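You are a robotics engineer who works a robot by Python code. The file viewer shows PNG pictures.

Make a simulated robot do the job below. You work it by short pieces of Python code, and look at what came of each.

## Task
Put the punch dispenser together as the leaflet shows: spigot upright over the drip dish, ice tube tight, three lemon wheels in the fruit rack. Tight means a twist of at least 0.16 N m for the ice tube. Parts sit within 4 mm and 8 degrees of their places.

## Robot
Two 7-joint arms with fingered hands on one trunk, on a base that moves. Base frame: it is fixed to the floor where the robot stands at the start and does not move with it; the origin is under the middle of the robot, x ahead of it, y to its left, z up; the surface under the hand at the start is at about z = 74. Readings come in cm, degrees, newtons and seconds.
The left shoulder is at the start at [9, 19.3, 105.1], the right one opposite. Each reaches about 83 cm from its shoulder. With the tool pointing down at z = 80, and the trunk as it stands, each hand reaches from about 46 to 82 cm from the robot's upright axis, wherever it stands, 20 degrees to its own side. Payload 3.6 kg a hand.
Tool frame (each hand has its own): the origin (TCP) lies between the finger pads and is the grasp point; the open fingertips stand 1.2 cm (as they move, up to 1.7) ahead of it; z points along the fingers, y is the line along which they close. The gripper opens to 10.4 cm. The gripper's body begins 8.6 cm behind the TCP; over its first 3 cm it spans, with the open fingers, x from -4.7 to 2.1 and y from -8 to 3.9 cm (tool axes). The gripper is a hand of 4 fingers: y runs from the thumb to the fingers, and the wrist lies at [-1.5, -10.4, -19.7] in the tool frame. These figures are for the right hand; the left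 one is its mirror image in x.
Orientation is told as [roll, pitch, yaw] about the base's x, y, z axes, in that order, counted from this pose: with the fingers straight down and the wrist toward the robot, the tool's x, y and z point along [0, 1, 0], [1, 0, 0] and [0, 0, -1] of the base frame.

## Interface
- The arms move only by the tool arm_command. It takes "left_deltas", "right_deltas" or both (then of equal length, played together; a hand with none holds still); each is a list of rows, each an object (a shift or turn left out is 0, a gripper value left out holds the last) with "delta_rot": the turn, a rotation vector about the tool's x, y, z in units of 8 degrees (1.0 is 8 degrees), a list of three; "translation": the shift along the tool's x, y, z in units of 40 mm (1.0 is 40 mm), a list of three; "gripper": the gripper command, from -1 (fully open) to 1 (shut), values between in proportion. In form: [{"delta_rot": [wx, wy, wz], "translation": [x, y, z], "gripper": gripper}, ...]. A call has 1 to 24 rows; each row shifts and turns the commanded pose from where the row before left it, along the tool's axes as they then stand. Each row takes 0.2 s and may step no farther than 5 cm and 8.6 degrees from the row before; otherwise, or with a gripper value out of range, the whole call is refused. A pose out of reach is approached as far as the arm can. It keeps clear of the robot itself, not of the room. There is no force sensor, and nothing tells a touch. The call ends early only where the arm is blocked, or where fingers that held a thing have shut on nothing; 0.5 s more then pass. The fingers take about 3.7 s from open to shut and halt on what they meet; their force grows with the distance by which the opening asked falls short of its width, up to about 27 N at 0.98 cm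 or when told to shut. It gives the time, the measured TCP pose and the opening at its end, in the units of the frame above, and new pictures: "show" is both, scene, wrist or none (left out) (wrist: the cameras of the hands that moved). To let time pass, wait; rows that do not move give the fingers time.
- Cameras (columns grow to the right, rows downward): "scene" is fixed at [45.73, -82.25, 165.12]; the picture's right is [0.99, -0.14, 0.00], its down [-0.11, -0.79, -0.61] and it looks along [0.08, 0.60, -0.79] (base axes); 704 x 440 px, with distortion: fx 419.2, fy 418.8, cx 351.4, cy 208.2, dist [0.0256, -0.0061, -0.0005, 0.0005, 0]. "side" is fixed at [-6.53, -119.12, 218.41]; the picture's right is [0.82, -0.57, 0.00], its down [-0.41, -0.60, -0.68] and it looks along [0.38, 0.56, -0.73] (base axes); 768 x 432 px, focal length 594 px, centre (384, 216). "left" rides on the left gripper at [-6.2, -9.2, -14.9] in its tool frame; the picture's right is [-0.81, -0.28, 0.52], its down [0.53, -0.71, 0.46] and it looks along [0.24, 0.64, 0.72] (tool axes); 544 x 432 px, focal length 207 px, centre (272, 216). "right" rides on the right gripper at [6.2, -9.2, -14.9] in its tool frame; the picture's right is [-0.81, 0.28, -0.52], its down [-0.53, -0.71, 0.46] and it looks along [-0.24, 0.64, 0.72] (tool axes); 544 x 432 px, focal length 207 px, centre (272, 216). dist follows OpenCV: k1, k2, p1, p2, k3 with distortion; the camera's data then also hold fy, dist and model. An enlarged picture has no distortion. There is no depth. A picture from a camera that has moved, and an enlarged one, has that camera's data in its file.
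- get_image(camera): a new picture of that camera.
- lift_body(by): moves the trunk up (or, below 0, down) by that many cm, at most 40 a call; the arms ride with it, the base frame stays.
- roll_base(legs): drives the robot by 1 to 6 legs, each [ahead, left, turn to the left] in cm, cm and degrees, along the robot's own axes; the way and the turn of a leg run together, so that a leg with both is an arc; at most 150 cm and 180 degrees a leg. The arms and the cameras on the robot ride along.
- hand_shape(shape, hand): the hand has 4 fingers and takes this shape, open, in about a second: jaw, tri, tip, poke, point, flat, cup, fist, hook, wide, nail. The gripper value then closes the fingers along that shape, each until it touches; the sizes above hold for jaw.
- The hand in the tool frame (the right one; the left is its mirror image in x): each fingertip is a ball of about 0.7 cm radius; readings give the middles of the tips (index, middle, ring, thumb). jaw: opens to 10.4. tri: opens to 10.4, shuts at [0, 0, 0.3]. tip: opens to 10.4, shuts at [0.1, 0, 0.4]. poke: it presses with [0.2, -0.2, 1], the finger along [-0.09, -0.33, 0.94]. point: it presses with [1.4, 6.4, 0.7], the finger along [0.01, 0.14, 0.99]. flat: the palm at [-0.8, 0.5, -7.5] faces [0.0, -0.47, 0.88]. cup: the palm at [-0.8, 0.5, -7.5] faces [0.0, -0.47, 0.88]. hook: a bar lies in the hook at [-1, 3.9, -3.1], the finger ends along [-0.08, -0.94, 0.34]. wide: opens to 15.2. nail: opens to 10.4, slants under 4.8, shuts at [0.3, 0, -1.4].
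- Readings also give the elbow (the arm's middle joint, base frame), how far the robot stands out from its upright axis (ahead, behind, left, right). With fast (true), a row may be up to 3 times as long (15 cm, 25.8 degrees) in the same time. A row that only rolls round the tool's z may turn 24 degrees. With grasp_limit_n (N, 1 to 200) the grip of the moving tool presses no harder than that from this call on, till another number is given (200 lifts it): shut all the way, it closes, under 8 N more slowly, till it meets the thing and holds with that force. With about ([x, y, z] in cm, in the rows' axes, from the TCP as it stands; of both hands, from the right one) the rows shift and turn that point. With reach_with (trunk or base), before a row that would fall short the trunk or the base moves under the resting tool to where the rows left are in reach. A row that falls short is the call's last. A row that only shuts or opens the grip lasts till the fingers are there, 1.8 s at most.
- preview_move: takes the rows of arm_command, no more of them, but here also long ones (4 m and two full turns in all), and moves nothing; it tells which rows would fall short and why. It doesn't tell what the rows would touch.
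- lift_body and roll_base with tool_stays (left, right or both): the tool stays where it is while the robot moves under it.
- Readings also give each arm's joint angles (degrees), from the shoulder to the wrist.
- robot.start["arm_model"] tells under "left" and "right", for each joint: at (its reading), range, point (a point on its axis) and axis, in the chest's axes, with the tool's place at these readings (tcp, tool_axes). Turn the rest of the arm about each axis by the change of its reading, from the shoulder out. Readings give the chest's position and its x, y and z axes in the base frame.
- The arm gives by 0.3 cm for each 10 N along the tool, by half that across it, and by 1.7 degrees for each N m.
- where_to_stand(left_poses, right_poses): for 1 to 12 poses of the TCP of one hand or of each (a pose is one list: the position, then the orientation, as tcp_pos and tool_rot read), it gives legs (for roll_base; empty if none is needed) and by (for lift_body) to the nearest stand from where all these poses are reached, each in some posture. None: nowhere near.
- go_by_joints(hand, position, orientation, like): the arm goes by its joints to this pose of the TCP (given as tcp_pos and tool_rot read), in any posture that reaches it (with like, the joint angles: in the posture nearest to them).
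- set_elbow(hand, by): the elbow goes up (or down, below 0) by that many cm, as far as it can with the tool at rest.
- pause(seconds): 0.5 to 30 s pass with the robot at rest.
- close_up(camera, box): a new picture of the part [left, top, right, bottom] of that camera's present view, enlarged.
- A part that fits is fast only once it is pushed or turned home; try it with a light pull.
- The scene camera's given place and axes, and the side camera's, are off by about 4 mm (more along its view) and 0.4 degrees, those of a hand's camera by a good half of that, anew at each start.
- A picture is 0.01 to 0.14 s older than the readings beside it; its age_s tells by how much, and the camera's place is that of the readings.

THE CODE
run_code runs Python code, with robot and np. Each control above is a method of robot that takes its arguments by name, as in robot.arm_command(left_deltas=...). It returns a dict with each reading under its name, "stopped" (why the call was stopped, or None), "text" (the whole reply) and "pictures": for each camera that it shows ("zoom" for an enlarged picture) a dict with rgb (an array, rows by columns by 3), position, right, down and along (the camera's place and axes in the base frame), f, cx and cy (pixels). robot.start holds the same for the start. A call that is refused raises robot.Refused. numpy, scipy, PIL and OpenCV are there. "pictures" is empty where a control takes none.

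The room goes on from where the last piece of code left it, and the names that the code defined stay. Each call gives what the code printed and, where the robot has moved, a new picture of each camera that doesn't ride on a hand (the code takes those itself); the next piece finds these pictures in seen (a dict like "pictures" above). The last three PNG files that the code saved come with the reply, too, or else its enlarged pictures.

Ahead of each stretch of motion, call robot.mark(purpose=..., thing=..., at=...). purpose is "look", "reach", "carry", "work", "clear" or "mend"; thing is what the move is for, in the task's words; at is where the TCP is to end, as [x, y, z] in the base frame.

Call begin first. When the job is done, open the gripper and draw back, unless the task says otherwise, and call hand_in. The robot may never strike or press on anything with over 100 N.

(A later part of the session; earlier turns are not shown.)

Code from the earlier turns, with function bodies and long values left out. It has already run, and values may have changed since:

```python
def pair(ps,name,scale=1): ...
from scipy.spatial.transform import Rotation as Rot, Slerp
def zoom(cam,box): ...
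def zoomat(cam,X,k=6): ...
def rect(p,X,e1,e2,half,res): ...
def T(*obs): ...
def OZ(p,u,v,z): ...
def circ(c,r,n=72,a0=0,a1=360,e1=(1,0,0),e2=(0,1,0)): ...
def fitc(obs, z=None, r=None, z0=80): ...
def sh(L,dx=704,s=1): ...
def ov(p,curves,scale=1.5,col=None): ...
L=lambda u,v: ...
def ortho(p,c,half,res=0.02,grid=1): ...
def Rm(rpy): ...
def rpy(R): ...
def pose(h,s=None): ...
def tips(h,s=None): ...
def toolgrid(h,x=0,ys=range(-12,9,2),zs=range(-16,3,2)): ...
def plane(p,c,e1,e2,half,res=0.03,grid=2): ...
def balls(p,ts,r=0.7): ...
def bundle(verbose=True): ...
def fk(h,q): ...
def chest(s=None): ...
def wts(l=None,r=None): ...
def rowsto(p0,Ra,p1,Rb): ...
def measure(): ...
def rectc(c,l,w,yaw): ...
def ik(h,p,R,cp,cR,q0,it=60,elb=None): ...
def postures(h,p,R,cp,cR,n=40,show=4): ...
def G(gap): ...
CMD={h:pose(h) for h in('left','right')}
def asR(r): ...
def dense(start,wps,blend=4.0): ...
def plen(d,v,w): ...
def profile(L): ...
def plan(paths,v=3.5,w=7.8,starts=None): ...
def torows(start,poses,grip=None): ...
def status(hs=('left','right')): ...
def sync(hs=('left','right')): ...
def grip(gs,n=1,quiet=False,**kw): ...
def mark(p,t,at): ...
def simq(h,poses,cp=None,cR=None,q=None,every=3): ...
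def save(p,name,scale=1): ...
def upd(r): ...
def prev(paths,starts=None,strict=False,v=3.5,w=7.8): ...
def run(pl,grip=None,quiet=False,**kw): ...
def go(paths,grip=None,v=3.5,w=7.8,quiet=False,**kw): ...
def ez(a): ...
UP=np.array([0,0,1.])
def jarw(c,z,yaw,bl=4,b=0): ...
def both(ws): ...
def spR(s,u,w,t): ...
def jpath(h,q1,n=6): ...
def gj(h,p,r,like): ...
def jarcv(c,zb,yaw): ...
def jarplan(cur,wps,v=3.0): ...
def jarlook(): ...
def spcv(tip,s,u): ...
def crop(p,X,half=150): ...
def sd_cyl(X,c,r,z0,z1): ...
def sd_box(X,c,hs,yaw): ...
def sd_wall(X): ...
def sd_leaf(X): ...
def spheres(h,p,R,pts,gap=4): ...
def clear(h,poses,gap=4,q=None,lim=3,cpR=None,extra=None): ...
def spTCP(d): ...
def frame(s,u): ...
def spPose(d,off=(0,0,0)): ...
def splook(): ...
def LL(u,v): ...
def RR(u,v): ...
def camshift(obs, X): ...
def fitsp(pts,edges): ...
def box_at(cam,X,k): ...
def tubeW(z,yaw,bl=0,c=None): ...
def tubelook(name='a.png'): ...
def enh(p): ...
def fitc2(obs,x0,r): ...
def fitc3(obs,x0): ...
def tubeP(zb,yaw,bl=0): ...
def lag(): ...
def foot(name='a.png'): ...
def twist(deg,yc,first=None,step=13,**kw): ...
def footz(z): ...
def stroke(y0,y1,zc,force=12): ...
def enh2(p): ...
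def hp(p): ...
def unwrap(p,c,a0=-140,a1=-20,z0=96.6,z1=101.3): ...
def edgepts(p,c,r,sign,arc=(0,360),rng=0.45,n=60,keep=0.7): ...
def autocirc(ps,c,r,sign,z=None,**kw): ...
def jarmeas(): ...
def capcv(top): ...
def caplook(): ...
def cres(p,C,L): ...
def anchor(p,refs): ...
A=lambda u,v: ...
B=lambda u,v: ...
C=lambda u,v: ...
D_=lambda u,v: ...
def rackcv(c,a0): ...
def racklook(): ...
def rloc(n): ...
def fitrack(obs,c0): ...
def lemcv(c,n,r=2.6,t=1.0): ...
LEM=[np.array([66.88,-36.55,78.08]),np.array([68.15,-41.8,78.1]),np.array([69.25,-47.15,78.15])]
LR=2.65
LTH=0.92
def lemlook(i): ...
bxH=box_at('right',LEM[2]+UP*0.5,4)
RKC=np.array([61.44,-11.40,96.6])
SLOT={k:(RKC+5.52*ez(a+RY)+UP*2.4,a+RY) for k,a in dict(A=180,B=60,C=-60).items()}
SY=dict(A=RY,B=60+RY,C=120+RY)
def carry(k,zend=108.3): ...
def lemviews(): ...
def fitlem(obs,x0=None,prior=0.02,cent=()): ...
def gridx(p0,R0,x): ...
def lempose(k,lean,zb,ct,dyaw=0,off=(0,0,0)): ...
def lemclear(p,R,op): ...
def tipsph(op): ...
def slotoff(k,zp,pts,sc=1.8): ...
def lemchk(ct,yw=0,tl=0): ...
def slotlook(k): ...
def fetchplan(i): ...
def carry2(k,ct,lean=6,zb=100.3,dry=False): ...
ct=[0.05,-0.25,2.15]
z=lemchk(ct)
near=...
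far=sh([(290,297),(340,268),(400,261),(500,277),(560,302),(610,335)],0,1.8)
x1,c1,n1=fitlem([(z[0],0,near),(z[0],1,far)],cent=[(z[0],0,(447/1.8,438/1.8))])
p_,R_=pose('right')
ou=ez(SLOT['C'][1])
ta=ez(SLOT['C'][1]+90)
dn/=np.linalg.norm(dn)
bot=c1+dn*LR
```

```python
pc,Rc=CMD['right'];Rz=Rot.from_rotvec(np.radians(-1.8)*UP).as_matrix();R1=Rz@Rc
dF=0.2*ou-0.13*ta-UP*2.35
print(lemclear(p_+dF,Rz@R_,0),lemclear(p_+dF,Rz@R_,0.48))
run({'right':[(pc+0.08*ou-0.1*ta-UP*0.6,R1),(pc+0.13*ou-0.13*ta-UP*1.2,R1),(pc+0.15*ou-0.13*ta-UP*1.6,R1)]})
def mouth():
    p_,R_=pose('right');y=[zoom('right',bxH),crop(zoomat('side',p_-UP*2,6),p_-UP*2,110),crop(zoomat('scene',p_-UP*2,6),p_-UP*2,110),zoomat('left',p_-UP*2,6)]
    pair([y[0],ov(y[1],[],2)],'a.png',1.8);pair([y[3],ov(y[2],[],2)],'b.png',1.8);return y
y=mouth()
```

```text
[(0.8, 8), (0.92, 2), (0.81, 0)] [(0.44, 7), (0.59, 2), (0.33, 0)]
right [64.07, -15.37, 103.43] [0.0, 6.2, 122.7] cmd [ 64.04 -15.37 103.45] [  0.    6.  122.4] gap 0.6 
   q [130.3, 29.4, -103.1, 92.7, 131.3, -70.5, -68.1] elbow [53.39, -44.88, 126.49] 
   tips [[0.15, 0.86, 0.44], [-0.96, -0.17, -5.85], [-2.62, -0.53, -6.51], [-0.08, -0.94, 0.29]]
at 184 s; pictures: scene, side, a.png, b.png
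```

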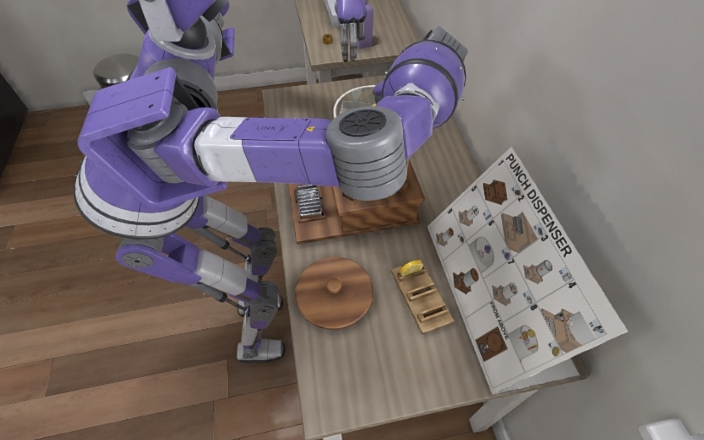

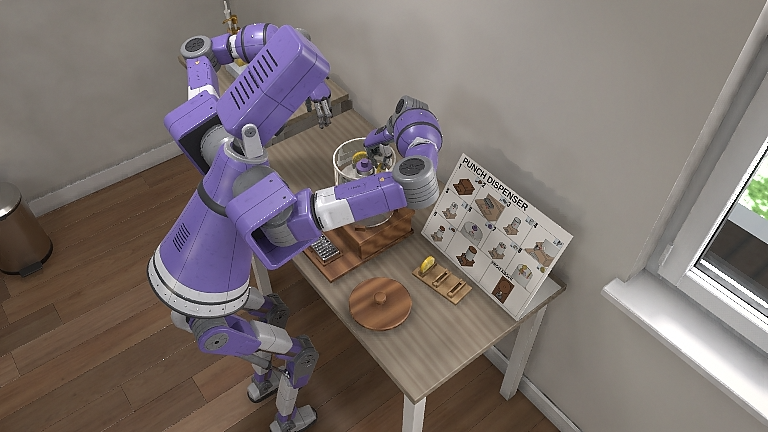

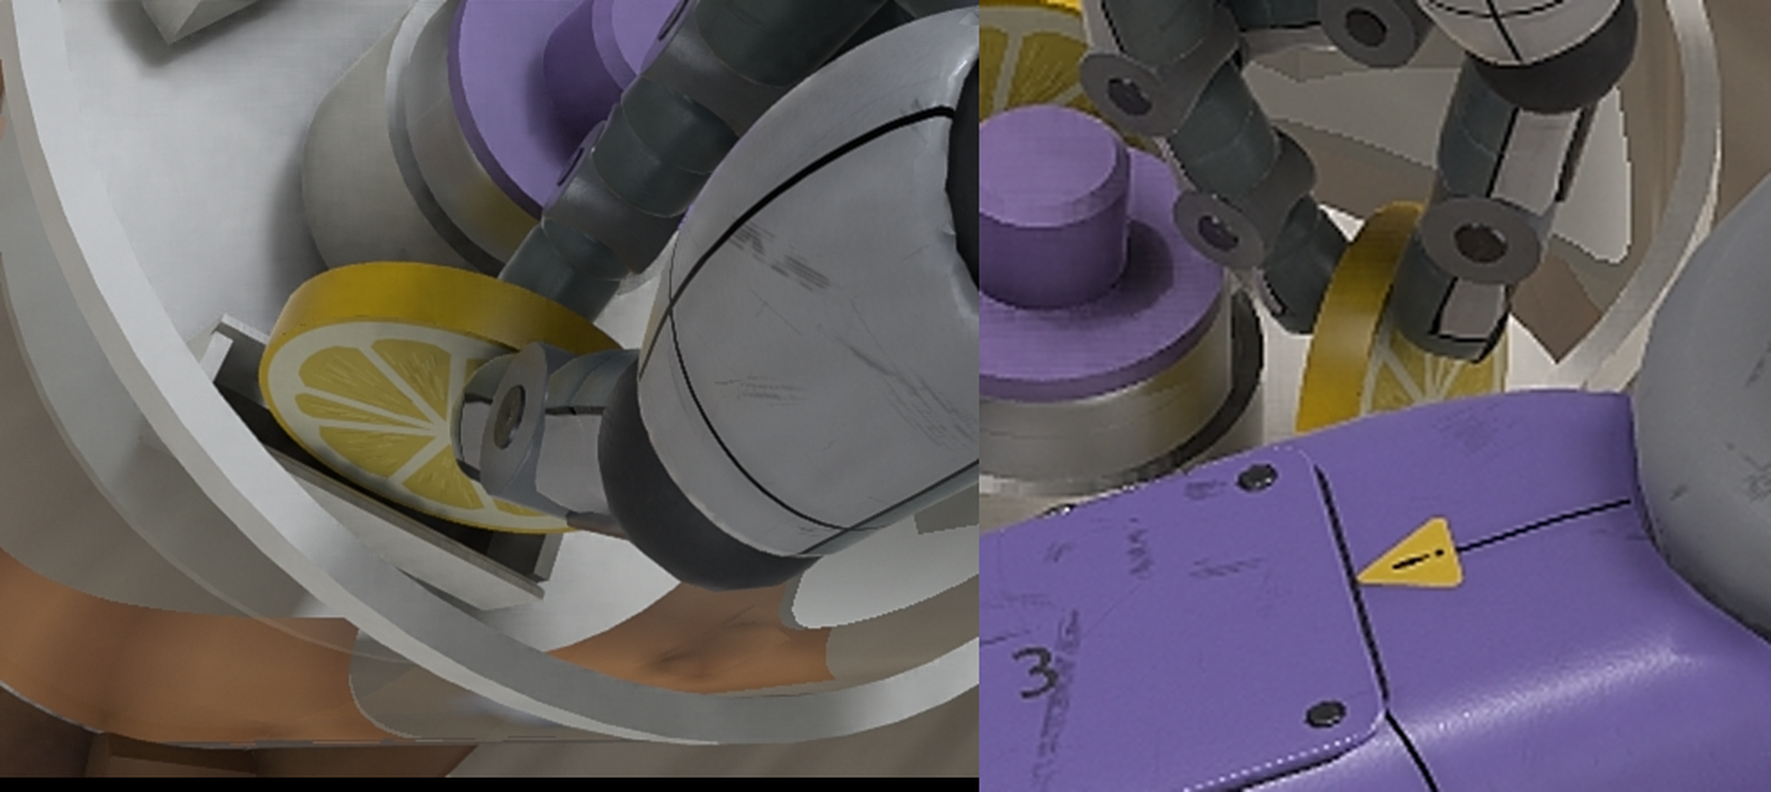

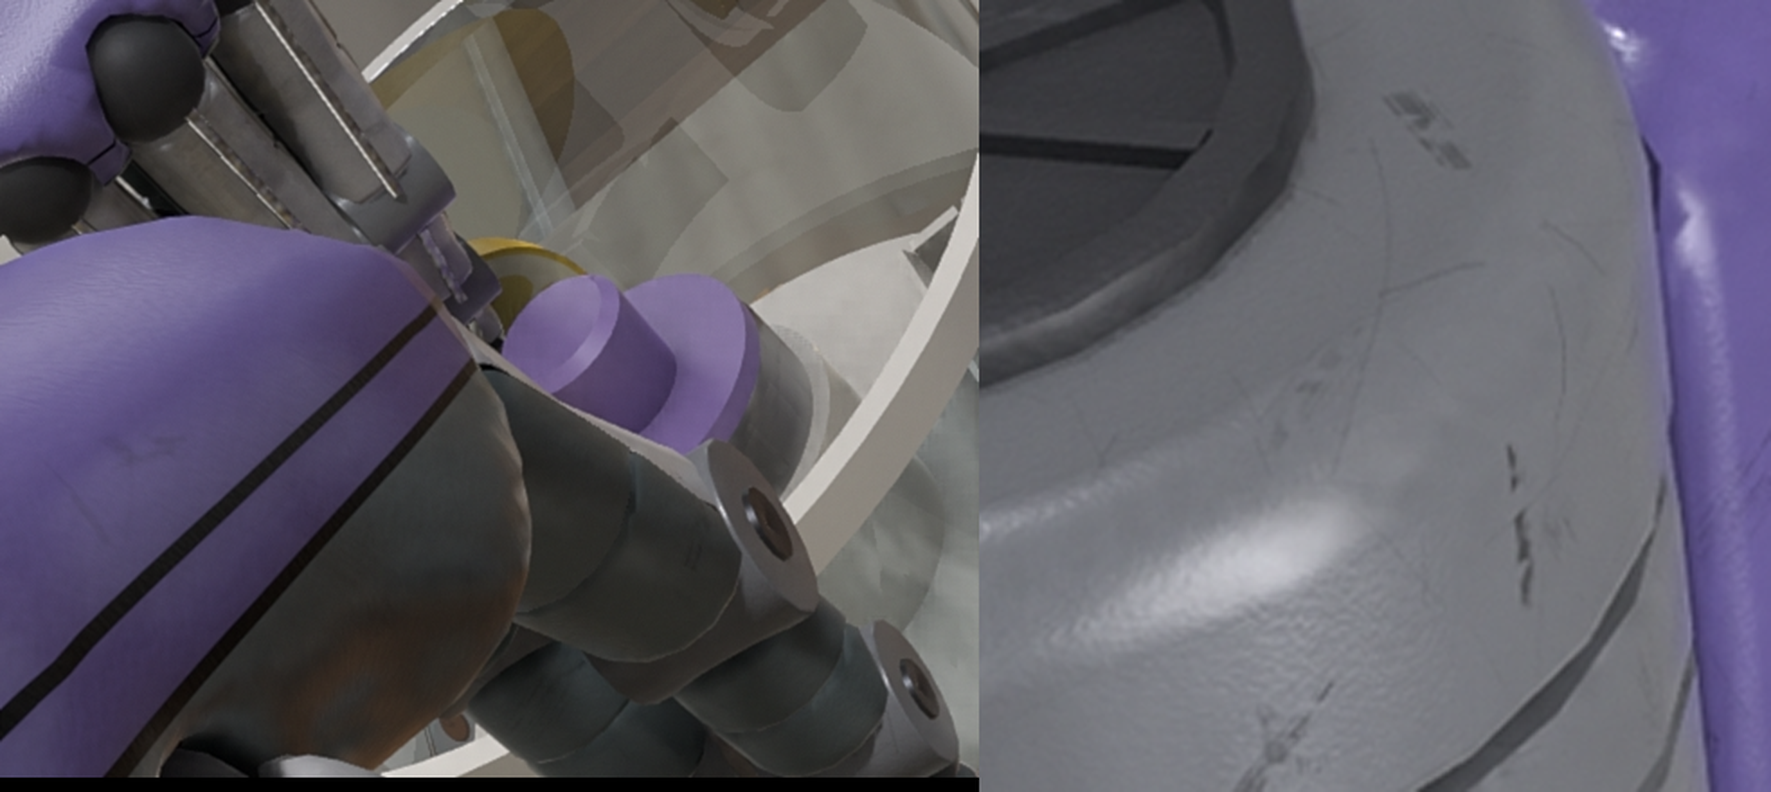

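```python
pc,Rc=CMD['right']
run({'right':[(pc+0.09*ou-UP*0.35,Rc),(pc+0.14*ou-UP*0.65,Rc)]});y=mouth()
```

```text
right [64.16, -15.48, 102.94] [-0.1, 6.2, 122.7] cmd [ 64.12 -15.48 102.8 ] [  0.    6.  122.4] gap 0.6 
   q [129.7, 29.6, -103.3, 92.8, 130.8, -70.1, -68.4] elbow [53.61, -45.45, 126.31] 
   tips [[0.15, 0.86, 0.44], [-0.96, -0.17, -5.85], [-2.62, -0.53, -6.51], [-0.08, -0.94, 0.29]]
at 185 s; pictures: scene, side, a.png, b.png
```

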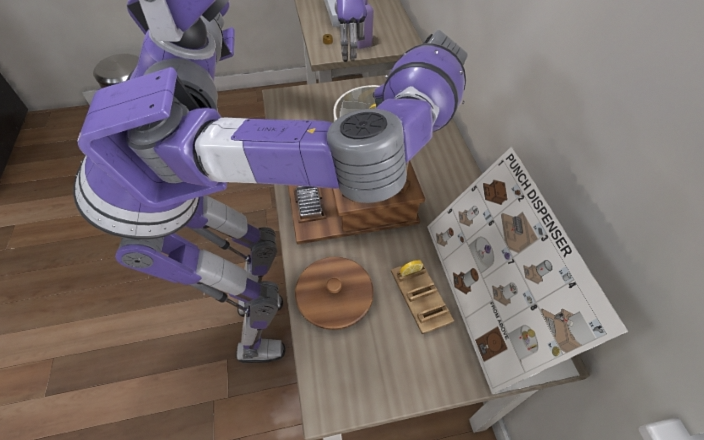

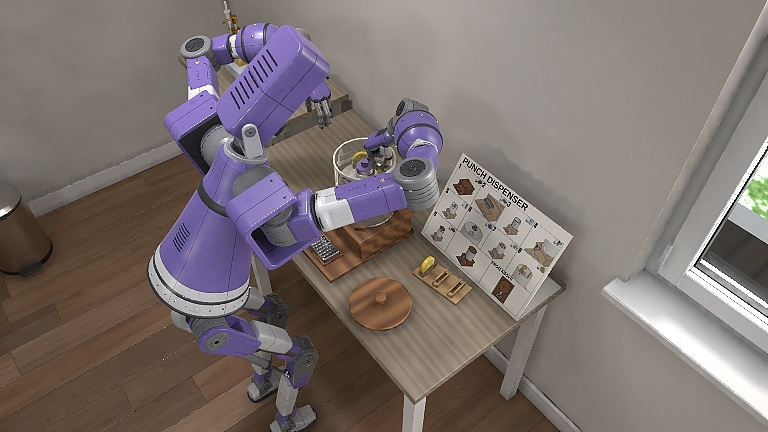

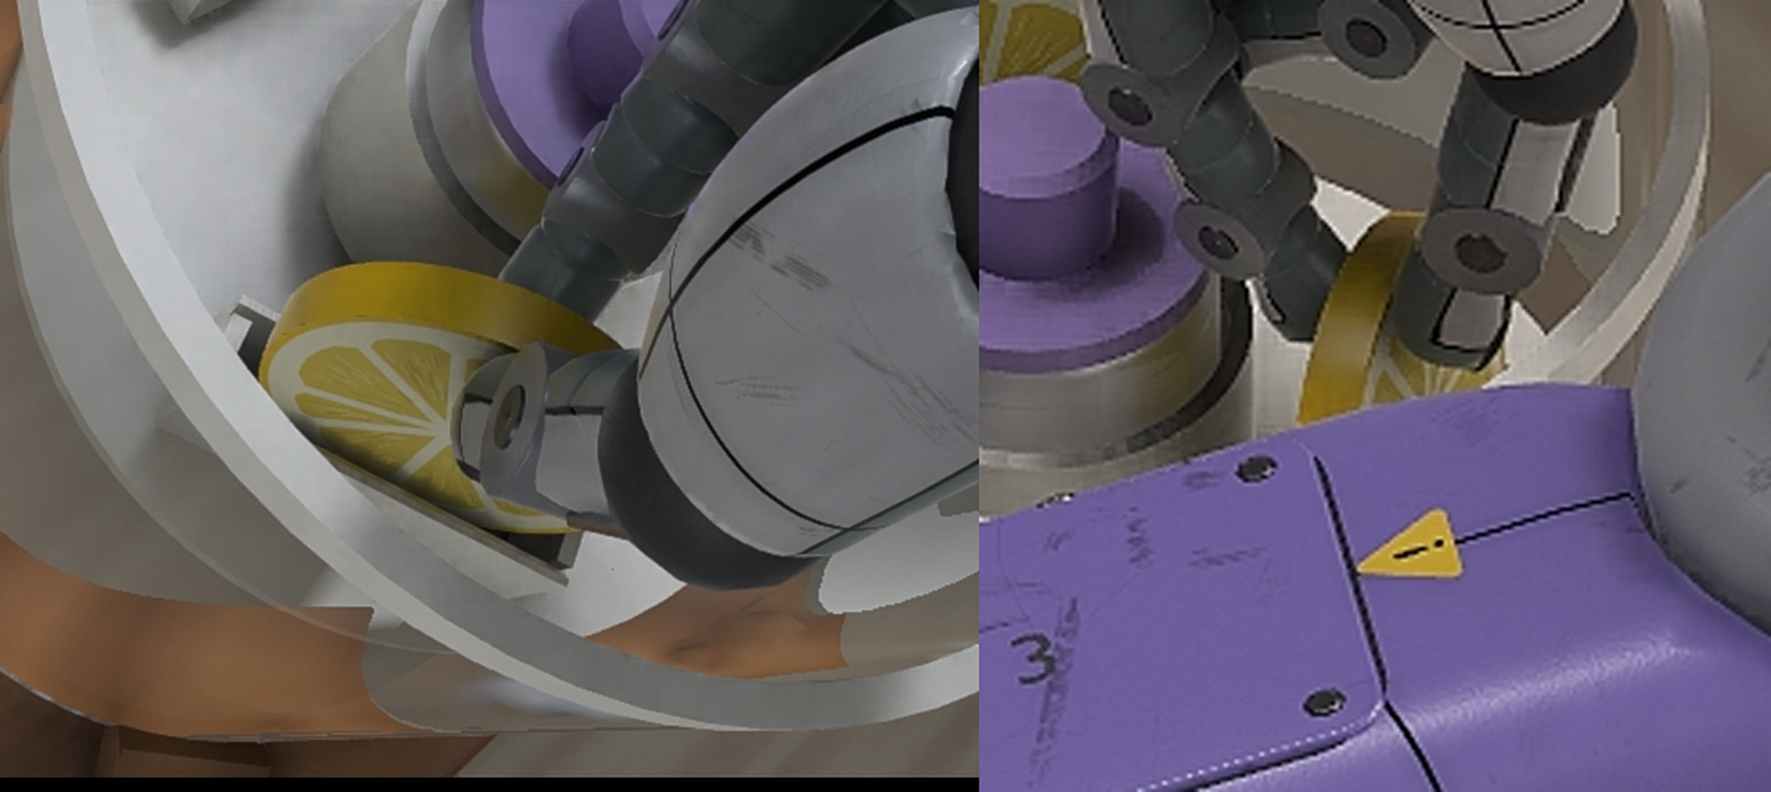

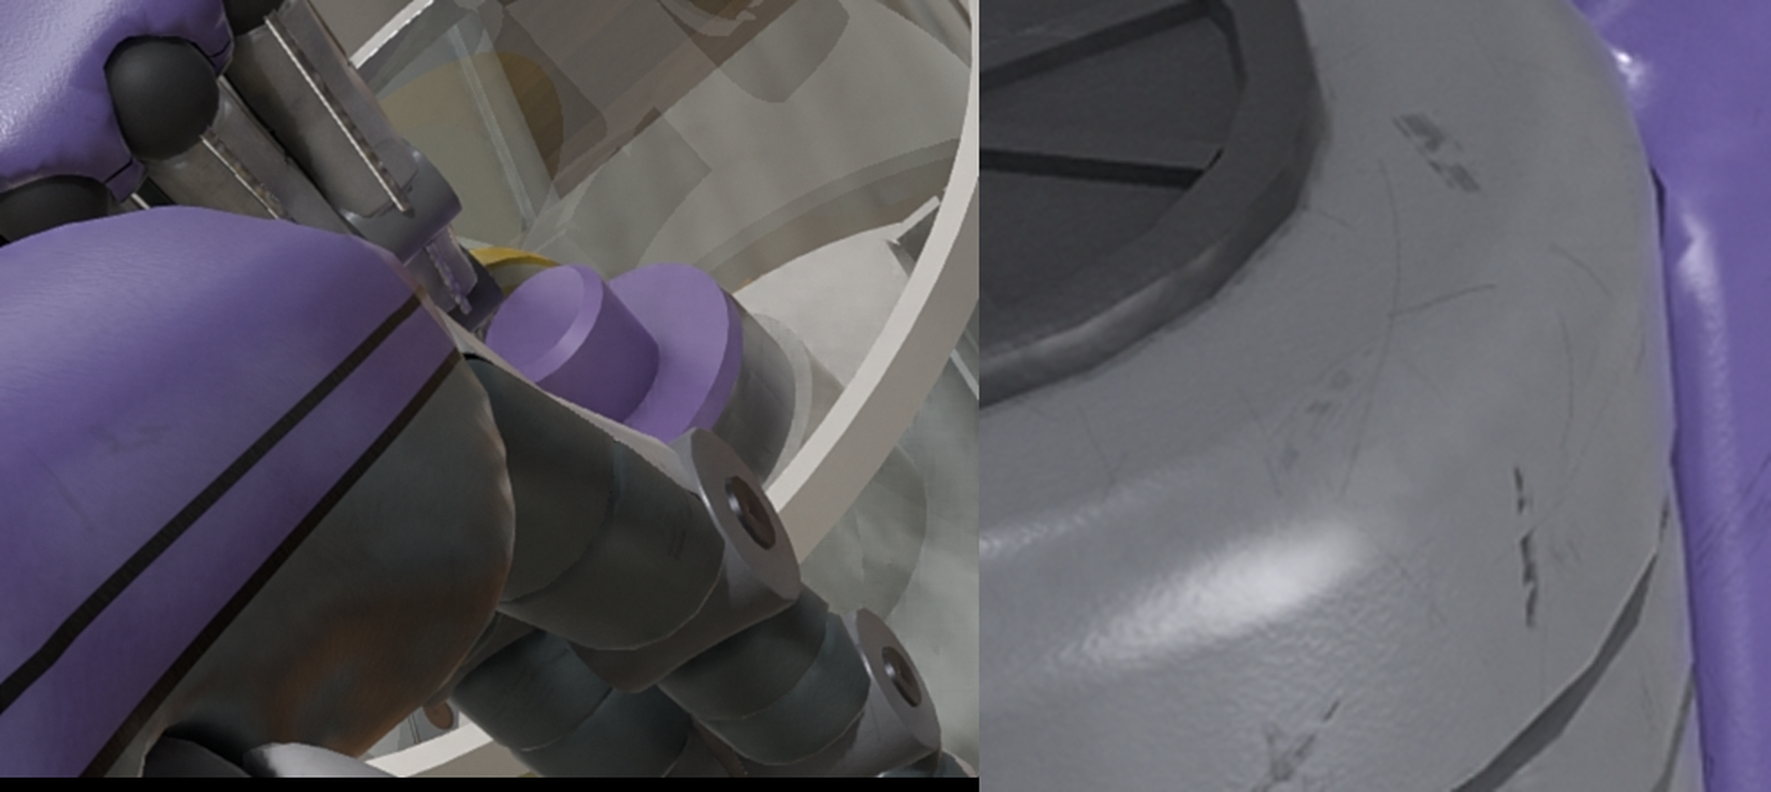

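```python
mark('clear','lemon wheel',CMD['right'][0]);grip({'right':G(1.5)});z=slotlook('C')
pl,k0=fetchplan(0);print(k0,np.array([p for p,R in pl['right']]).round(1))
print([j['range'] for j in robot.start['arm_model']['right']['joints']] if 'joints' in robot.start['arm_model']['right'] else robot.start['arm_model']['right'])
```

```text
right [64.15, -15.47, 102.95] [0.1, 6.2, 122.8] cmd [ 64.12 -15.48 102.8 ] [  0.    6.  122.4] gap 1.59 
   q [129.7, 29.6, -103.3, 92.8, 130.8, -70.1, -68.4] elbow [53.61, -45.45, 126.31] 
   tips [[0.12, 1.55, 0.38], [-0.77, -0.51, -5.04], [-2.46, -0.64, -5.58], [-0.03, -1.58, 0.26]]
15 rows: ['every row is in reach']
right clear {'lem': (1.2, 'tip', 12)} end q [ 107.   53. -109.   79.  131.  -60.  -96.] elb [ 46. -56. 116.]
2 [[ 64.  -15.4 104.2]
 [ 63.9 -15.1 107. ]
 [ 64.  -16.4 110. ]
 [ 64.5 -19.8 110.3]
 [ 65.  -23.3 110.3]
 [ 65.6 -26.6 109.2]
 [ 65.9 -29.3 106.9]
 [ 66.2 -31.3 104. ]
 [ 66.4 -32.8 100.8]
 [ 66.6 -34.2  97.6]
 [ 66.7 -35.5  94.3]
 [ 66.8 -36.3  90.9]
 [ 66.8 -36.5  87.3]
 [ 66.8 -36.5  84.5]
 [ 66.8 -36.5  83.1]]
{'at': [41.33, 88.43, 47.8, 123.95, 98.47, -104.7, 34.04], 'range': [[-66.0, 170.0], [-23.0, 147.0], [-147.0, 147.0], [2.0, 144.0], [-164.0, 164.0], [-115.0, 115.0], [-172.0, 172.0]], 'point': [[2.0, -12.46, 0.0], [2.0, -19.26, 0.0], [2.17, -28.62, -0.19], [2.61, -50.51, 2.27], [2.7, -47.97, 11.6], [2.75, -37.36, 28.07], [7.99, -37.36, 26.39]], 'axis': [[0.0, -1.0, 0.0], [-0.7509, 0.0, -0.6604], [0.018, -0.9996, -0.0205], [-0.9997, -0.0183, 0.015], [0.0027, 0.5415, 0.8407], [0.1706, -0.8286, 0.5332], [0.9524, 0.0, -0.3048]], 'slides': [False, False, False, False, False, False, False], 'tcp': [22.67, -35.87, 17.99], 'tool_axes': [[0.0, 1.0, -0.0001], [0.8166, 0.0, 0.5772], [0.5772, -0.0001, -0.8166]]}
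at 187 s; pictures: scene, side, a.png, b.png
```

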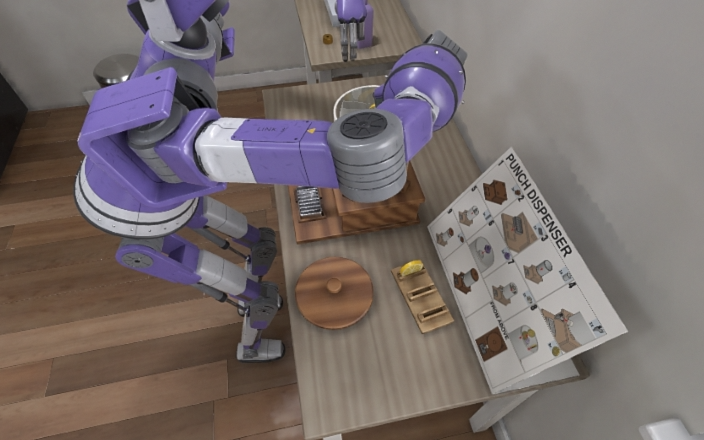

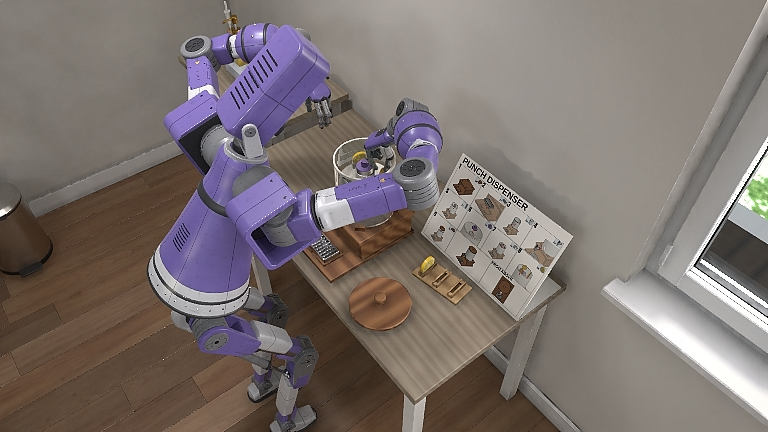

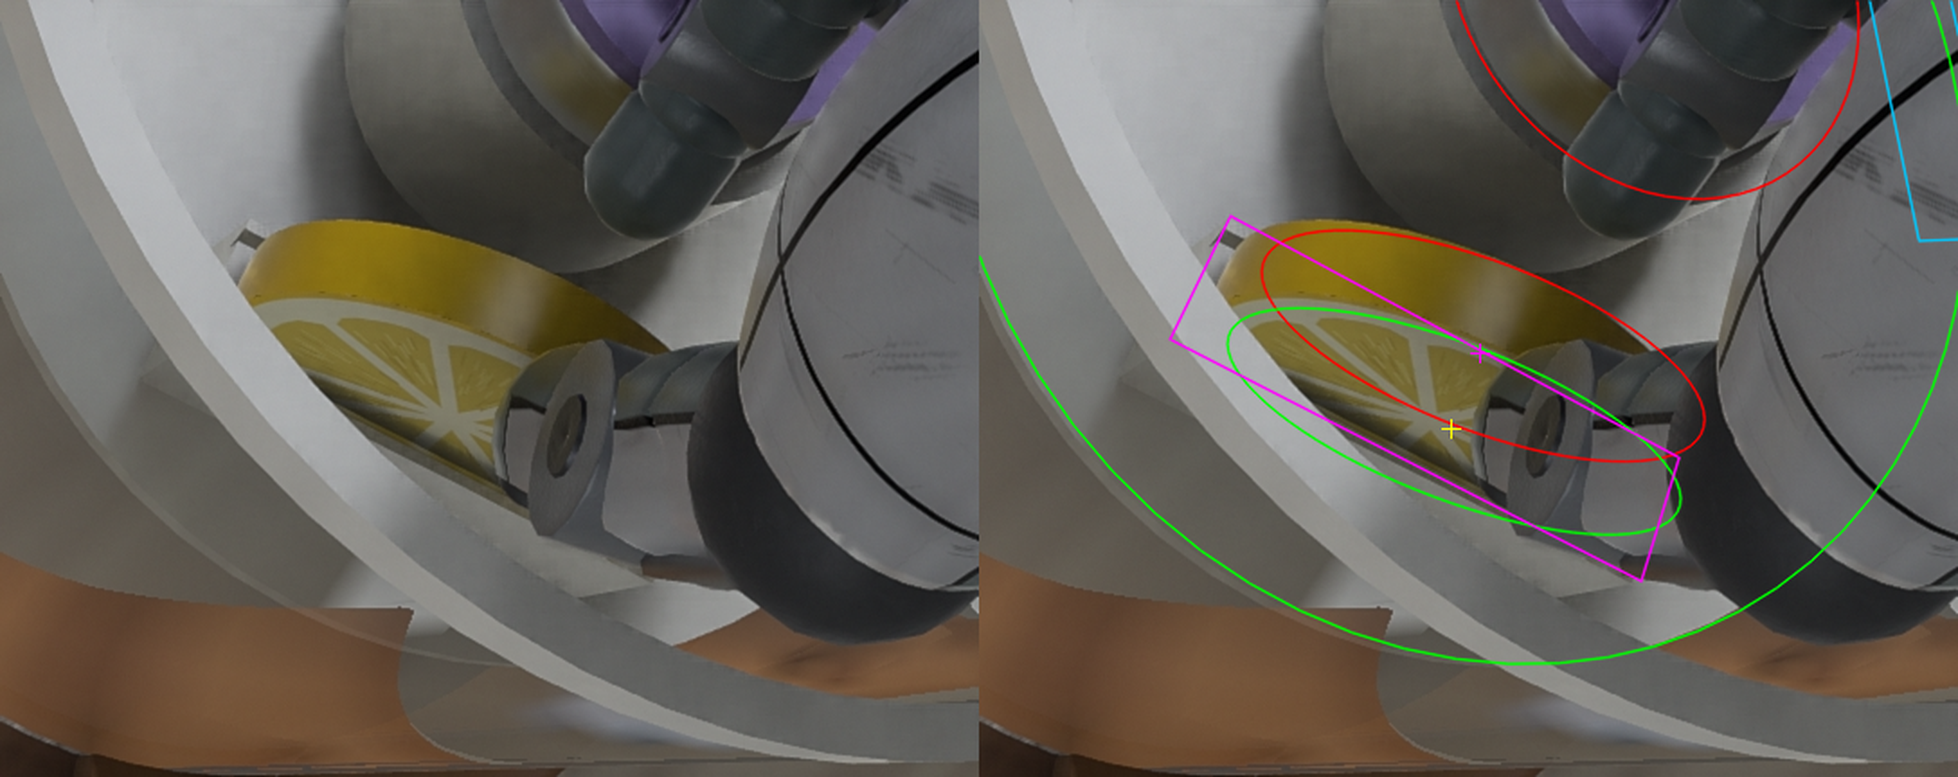

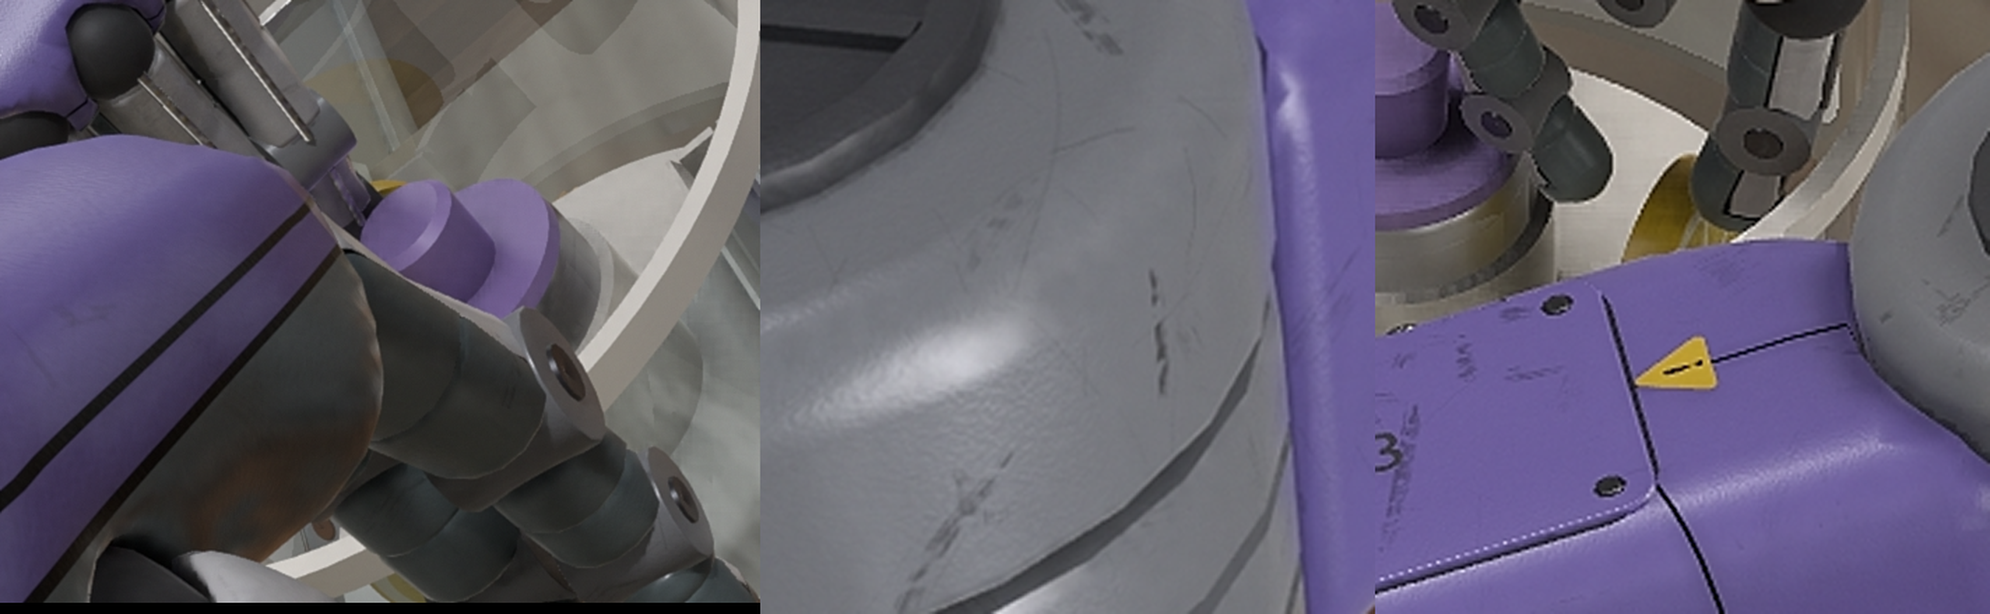

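```python
mark('reach','lemon wheel',LEM[0]+[-0.08,0.05,2.05]);run(pl,{'right':{k0+1:G(3.0)}});z=lemlook(0)
pair([zoomat('scene',RKC+UP*3,6),zoomat('side',RKC+UP*3,6)],'b.png',1.3)
```

```text
right [66.98, -36.41, 83.09] [0.0, -0.1, 102.8] cmd [ 66.8  -36.5   83.08] [  0.    0.  102.6] gap 3.08 
   q [106.9, 52.6, -109.3, 78.7, 131.9, -60.6, -96.1] elbow [46.28, -55.22, 115.5] 
   tips [[0.01, 2.19, 0.41], [-0.78, -0.4, -4.72], [-2.46, -0.64, -5.58], [-0.13, -2.34, 0.27]]
at 190 s; pictures: scene, side, a.png, b.png
```

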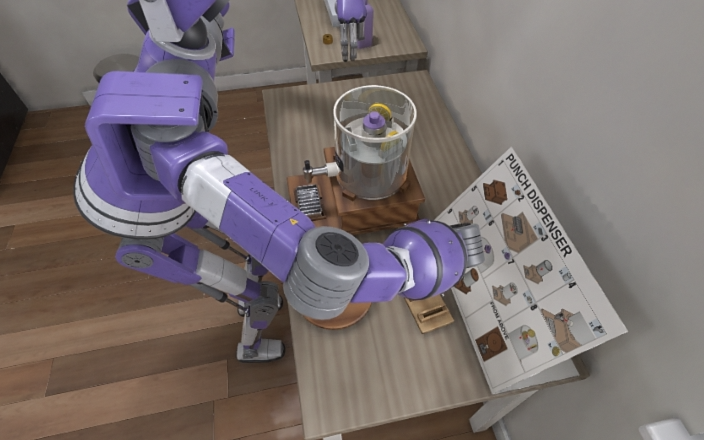

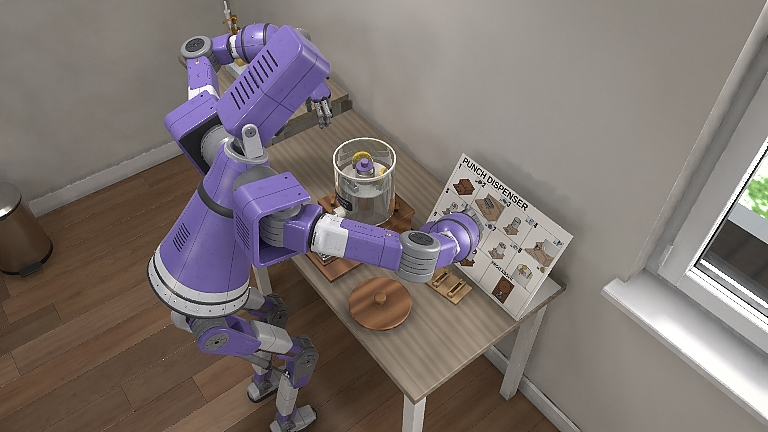

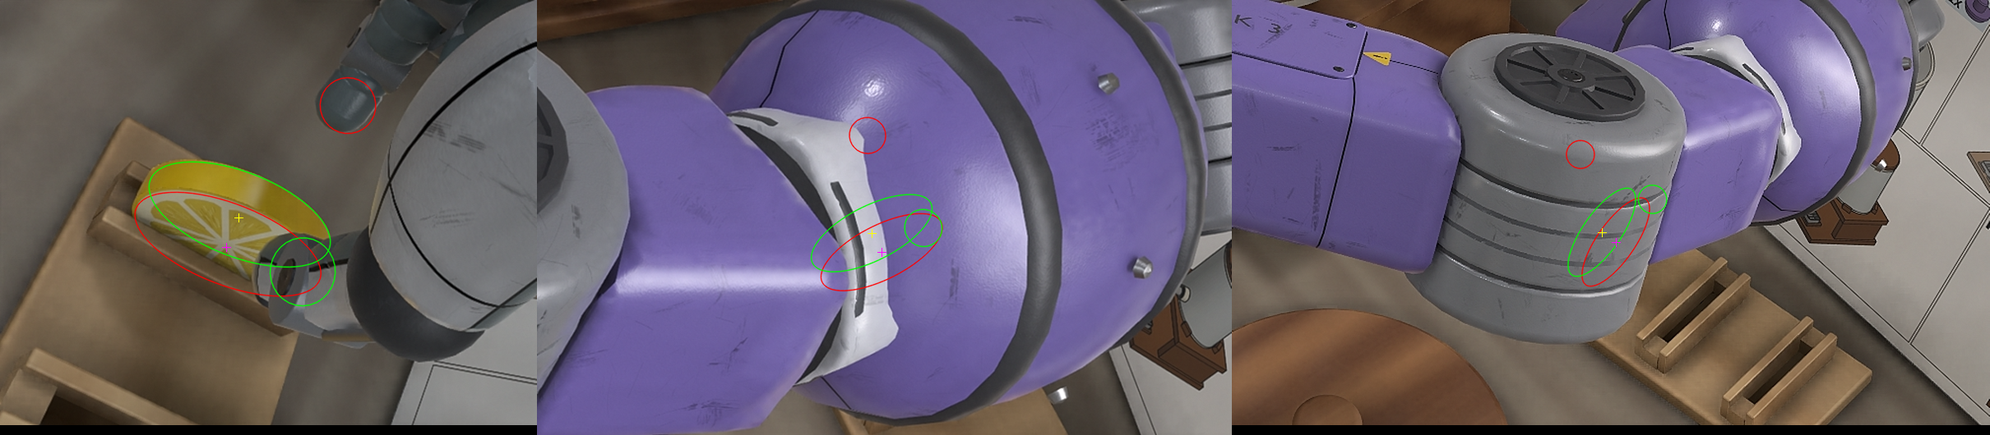

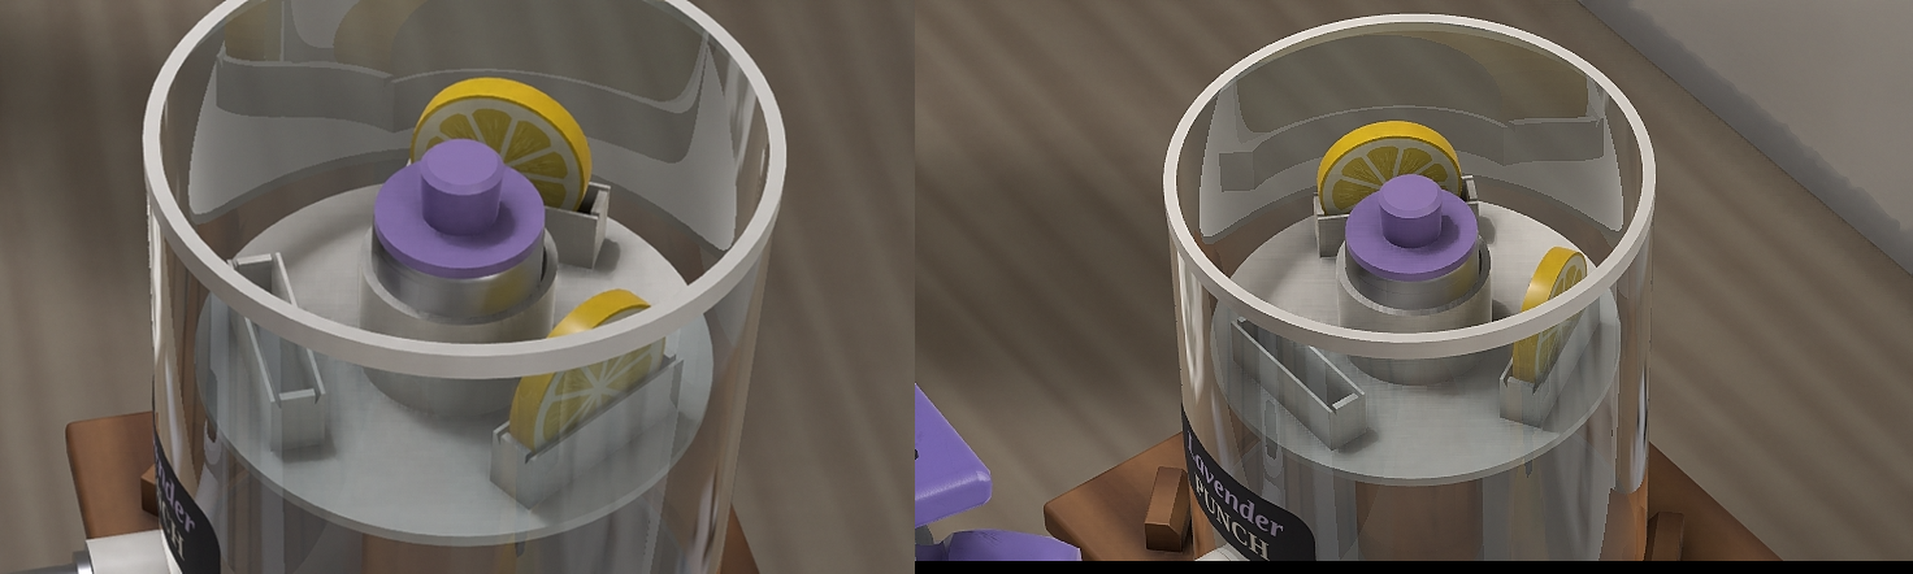

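```python
go({'right':[(LEM[0]+[-0.18,0.02,2.05],[0,0,102.6])]},v=1.6)
grip({'right':1},grasp_limit_n=6)
p_,R_=pose('right');zz=zoom('right',bxH)
ct=[0.03,-0.17,2.35]
pair([zz,ov(zz,lemcv(p_+R_@ct,R_[:,1],LR,LTH),1)],'a.png',1.8)
pl=carry2('A',ct,lean=5,dry=True)
```

```text
4 rows: ['every row is in reach']
right [66.91, -36.45, 80.26] [0.0, 0.0, 102.7] cmd [ 66.7  -36.53  80.13] [  0.    0.  102.6] gap 3.08 
   q [102.6, 50.8, -108.2, 75.3, 131.9, -59.1, -98.9] elbow [46.97, -54.67, 113.99] 
   tips [[0.01, 2.19, 0.41], [-0.78, -0.4, -4.72], [-2.46, -0.64, -5.58], [-0.13, -2.34, 0.27]]
right [66.89, -36.42, 80.27] [0.0, -0.1, 102.7] cmd [ 66.7  -36.53  80.13] [  0.    0.  102.6] gap 0.23 
   q [102.6, 50.8, -108.2, 75.3, 131.9, -59.1, -98.9] elbow [46.97, -54.67, 113.99] 
   tips [[0.2, 0.41, 0.5], [-0.82, -0.43, -5.29], [-2.45, -0.65, -6.05], [-0.03, -1.23, 0.27]]
19 rows: ['every row is in reach']
right clear {'jar': (2.9, 'held', 10)} end q [ 162.   27. -106.  129.   93.  -71.   95.] elb [ 46. -44. 140.]
right clear {'lem': (-0.2, 'tip', 0)} end q [ 155.   19. -111.  132.   81.  -69.  110.] elb [ 50. -40. 138.]
[[ 66.7 -36.5  81.6]
 [ 66.7 -36.5  84.6]
 [ 66.6 -36.4  88.2]
 [ 66.4 -36.   91.9]
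 [ 66.  -35.3  95.1]
 [ 65.6 -34.6  98. ]
 [ 65.1 -34.  100.8]
 [ 64.7 -33.3 103.6]
 [ 64.3 -32.6 106.4]
 [ 63.8 -31.5 108.9]
 [ 63.  -29.7 110.9]
 [ 62.1 -27.1 112.4]
 [ 60.8 -23.7 112.9]
 [ 59.6 -20.3 112.8]
 [ 58.4 -16.8 112.8]
 [ 57.2 -13.3 112.6]
 [ 56.7 -11.8 109.7]
 [ 56.7 -11.8 106.7]
 [ 56.7 -11.8 105.3]]
at 193 s; pictures: scene, side, a.png
```

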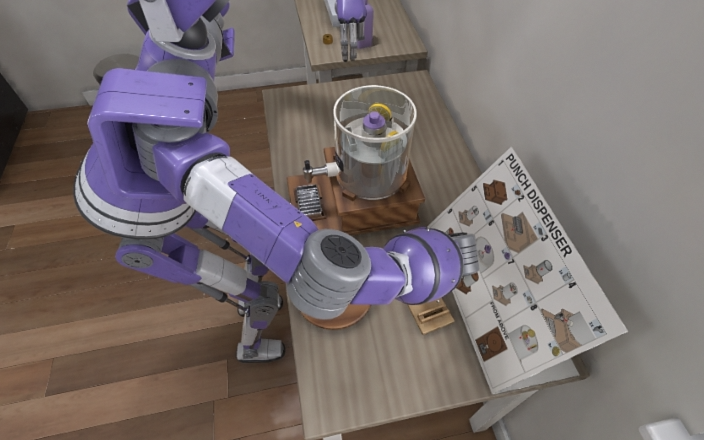

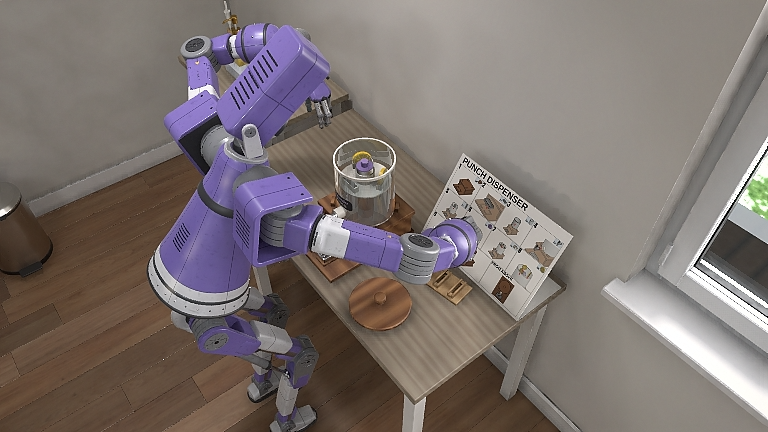

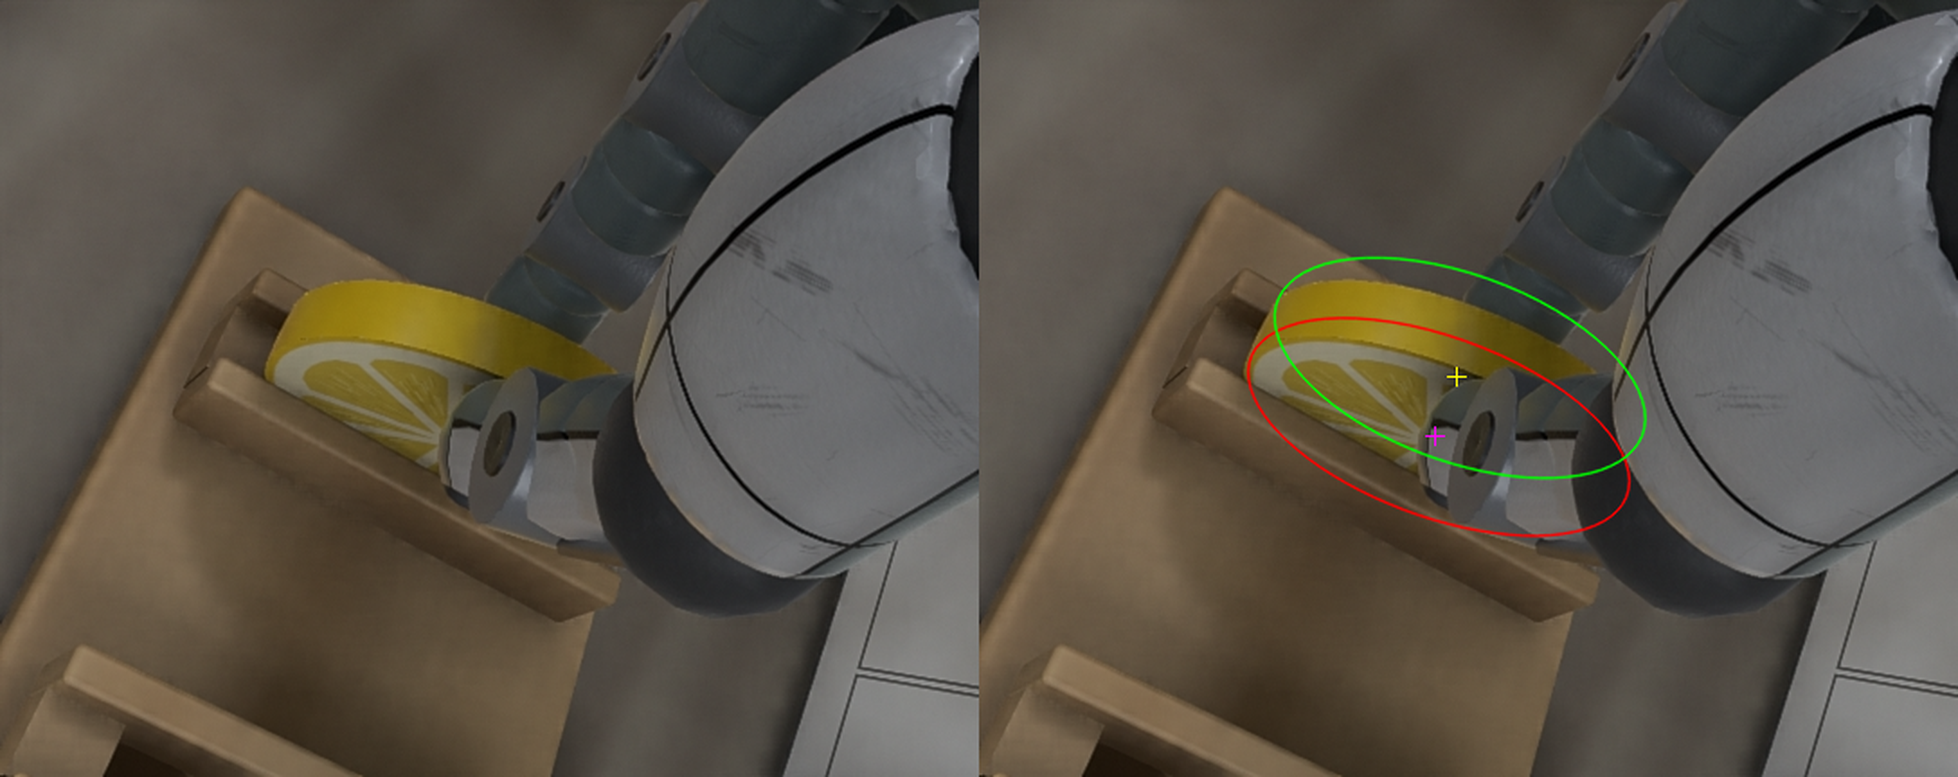

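```python
ct=[0.03,-0.25,2.35]
carry2('A',ct,lean=4.5,zb=100.4);z=lemchk(ct)
```

```text
19 rows: ['every row is in reach']
right clear {'jar': (2.9, 'held', 10)} end q [ 162.   27. -106.  129.   93.  -71.   95.] elb [ 46. -44. 140.]
right clear {'lem': (-0.2, 'tip', 0)} end q [ 155.   19. -111.  133.   81.  -70.  110.] elb [ 50. -40. 138.]
right [56.93, -11.78, 105.37] [0.0, 4.4, 4.5] cmd [ 56.72 -11.78 105.36] [0.  4.5 4.2] gap 0.04 
   q [145.9, 21.6, -103.8, 132.5, 77.7, -78.5, 108.6] elbow [52.13, -41.23, 134.4] 
   tips [[0.01, 0.55, 0.5], [-0.75, -0.31, -5.94], [-2.48, -0.42, -6.41], [-0.03, -1.23, 0.27]]
at 198 s; pictures: scene, side, a.png, b.png
```

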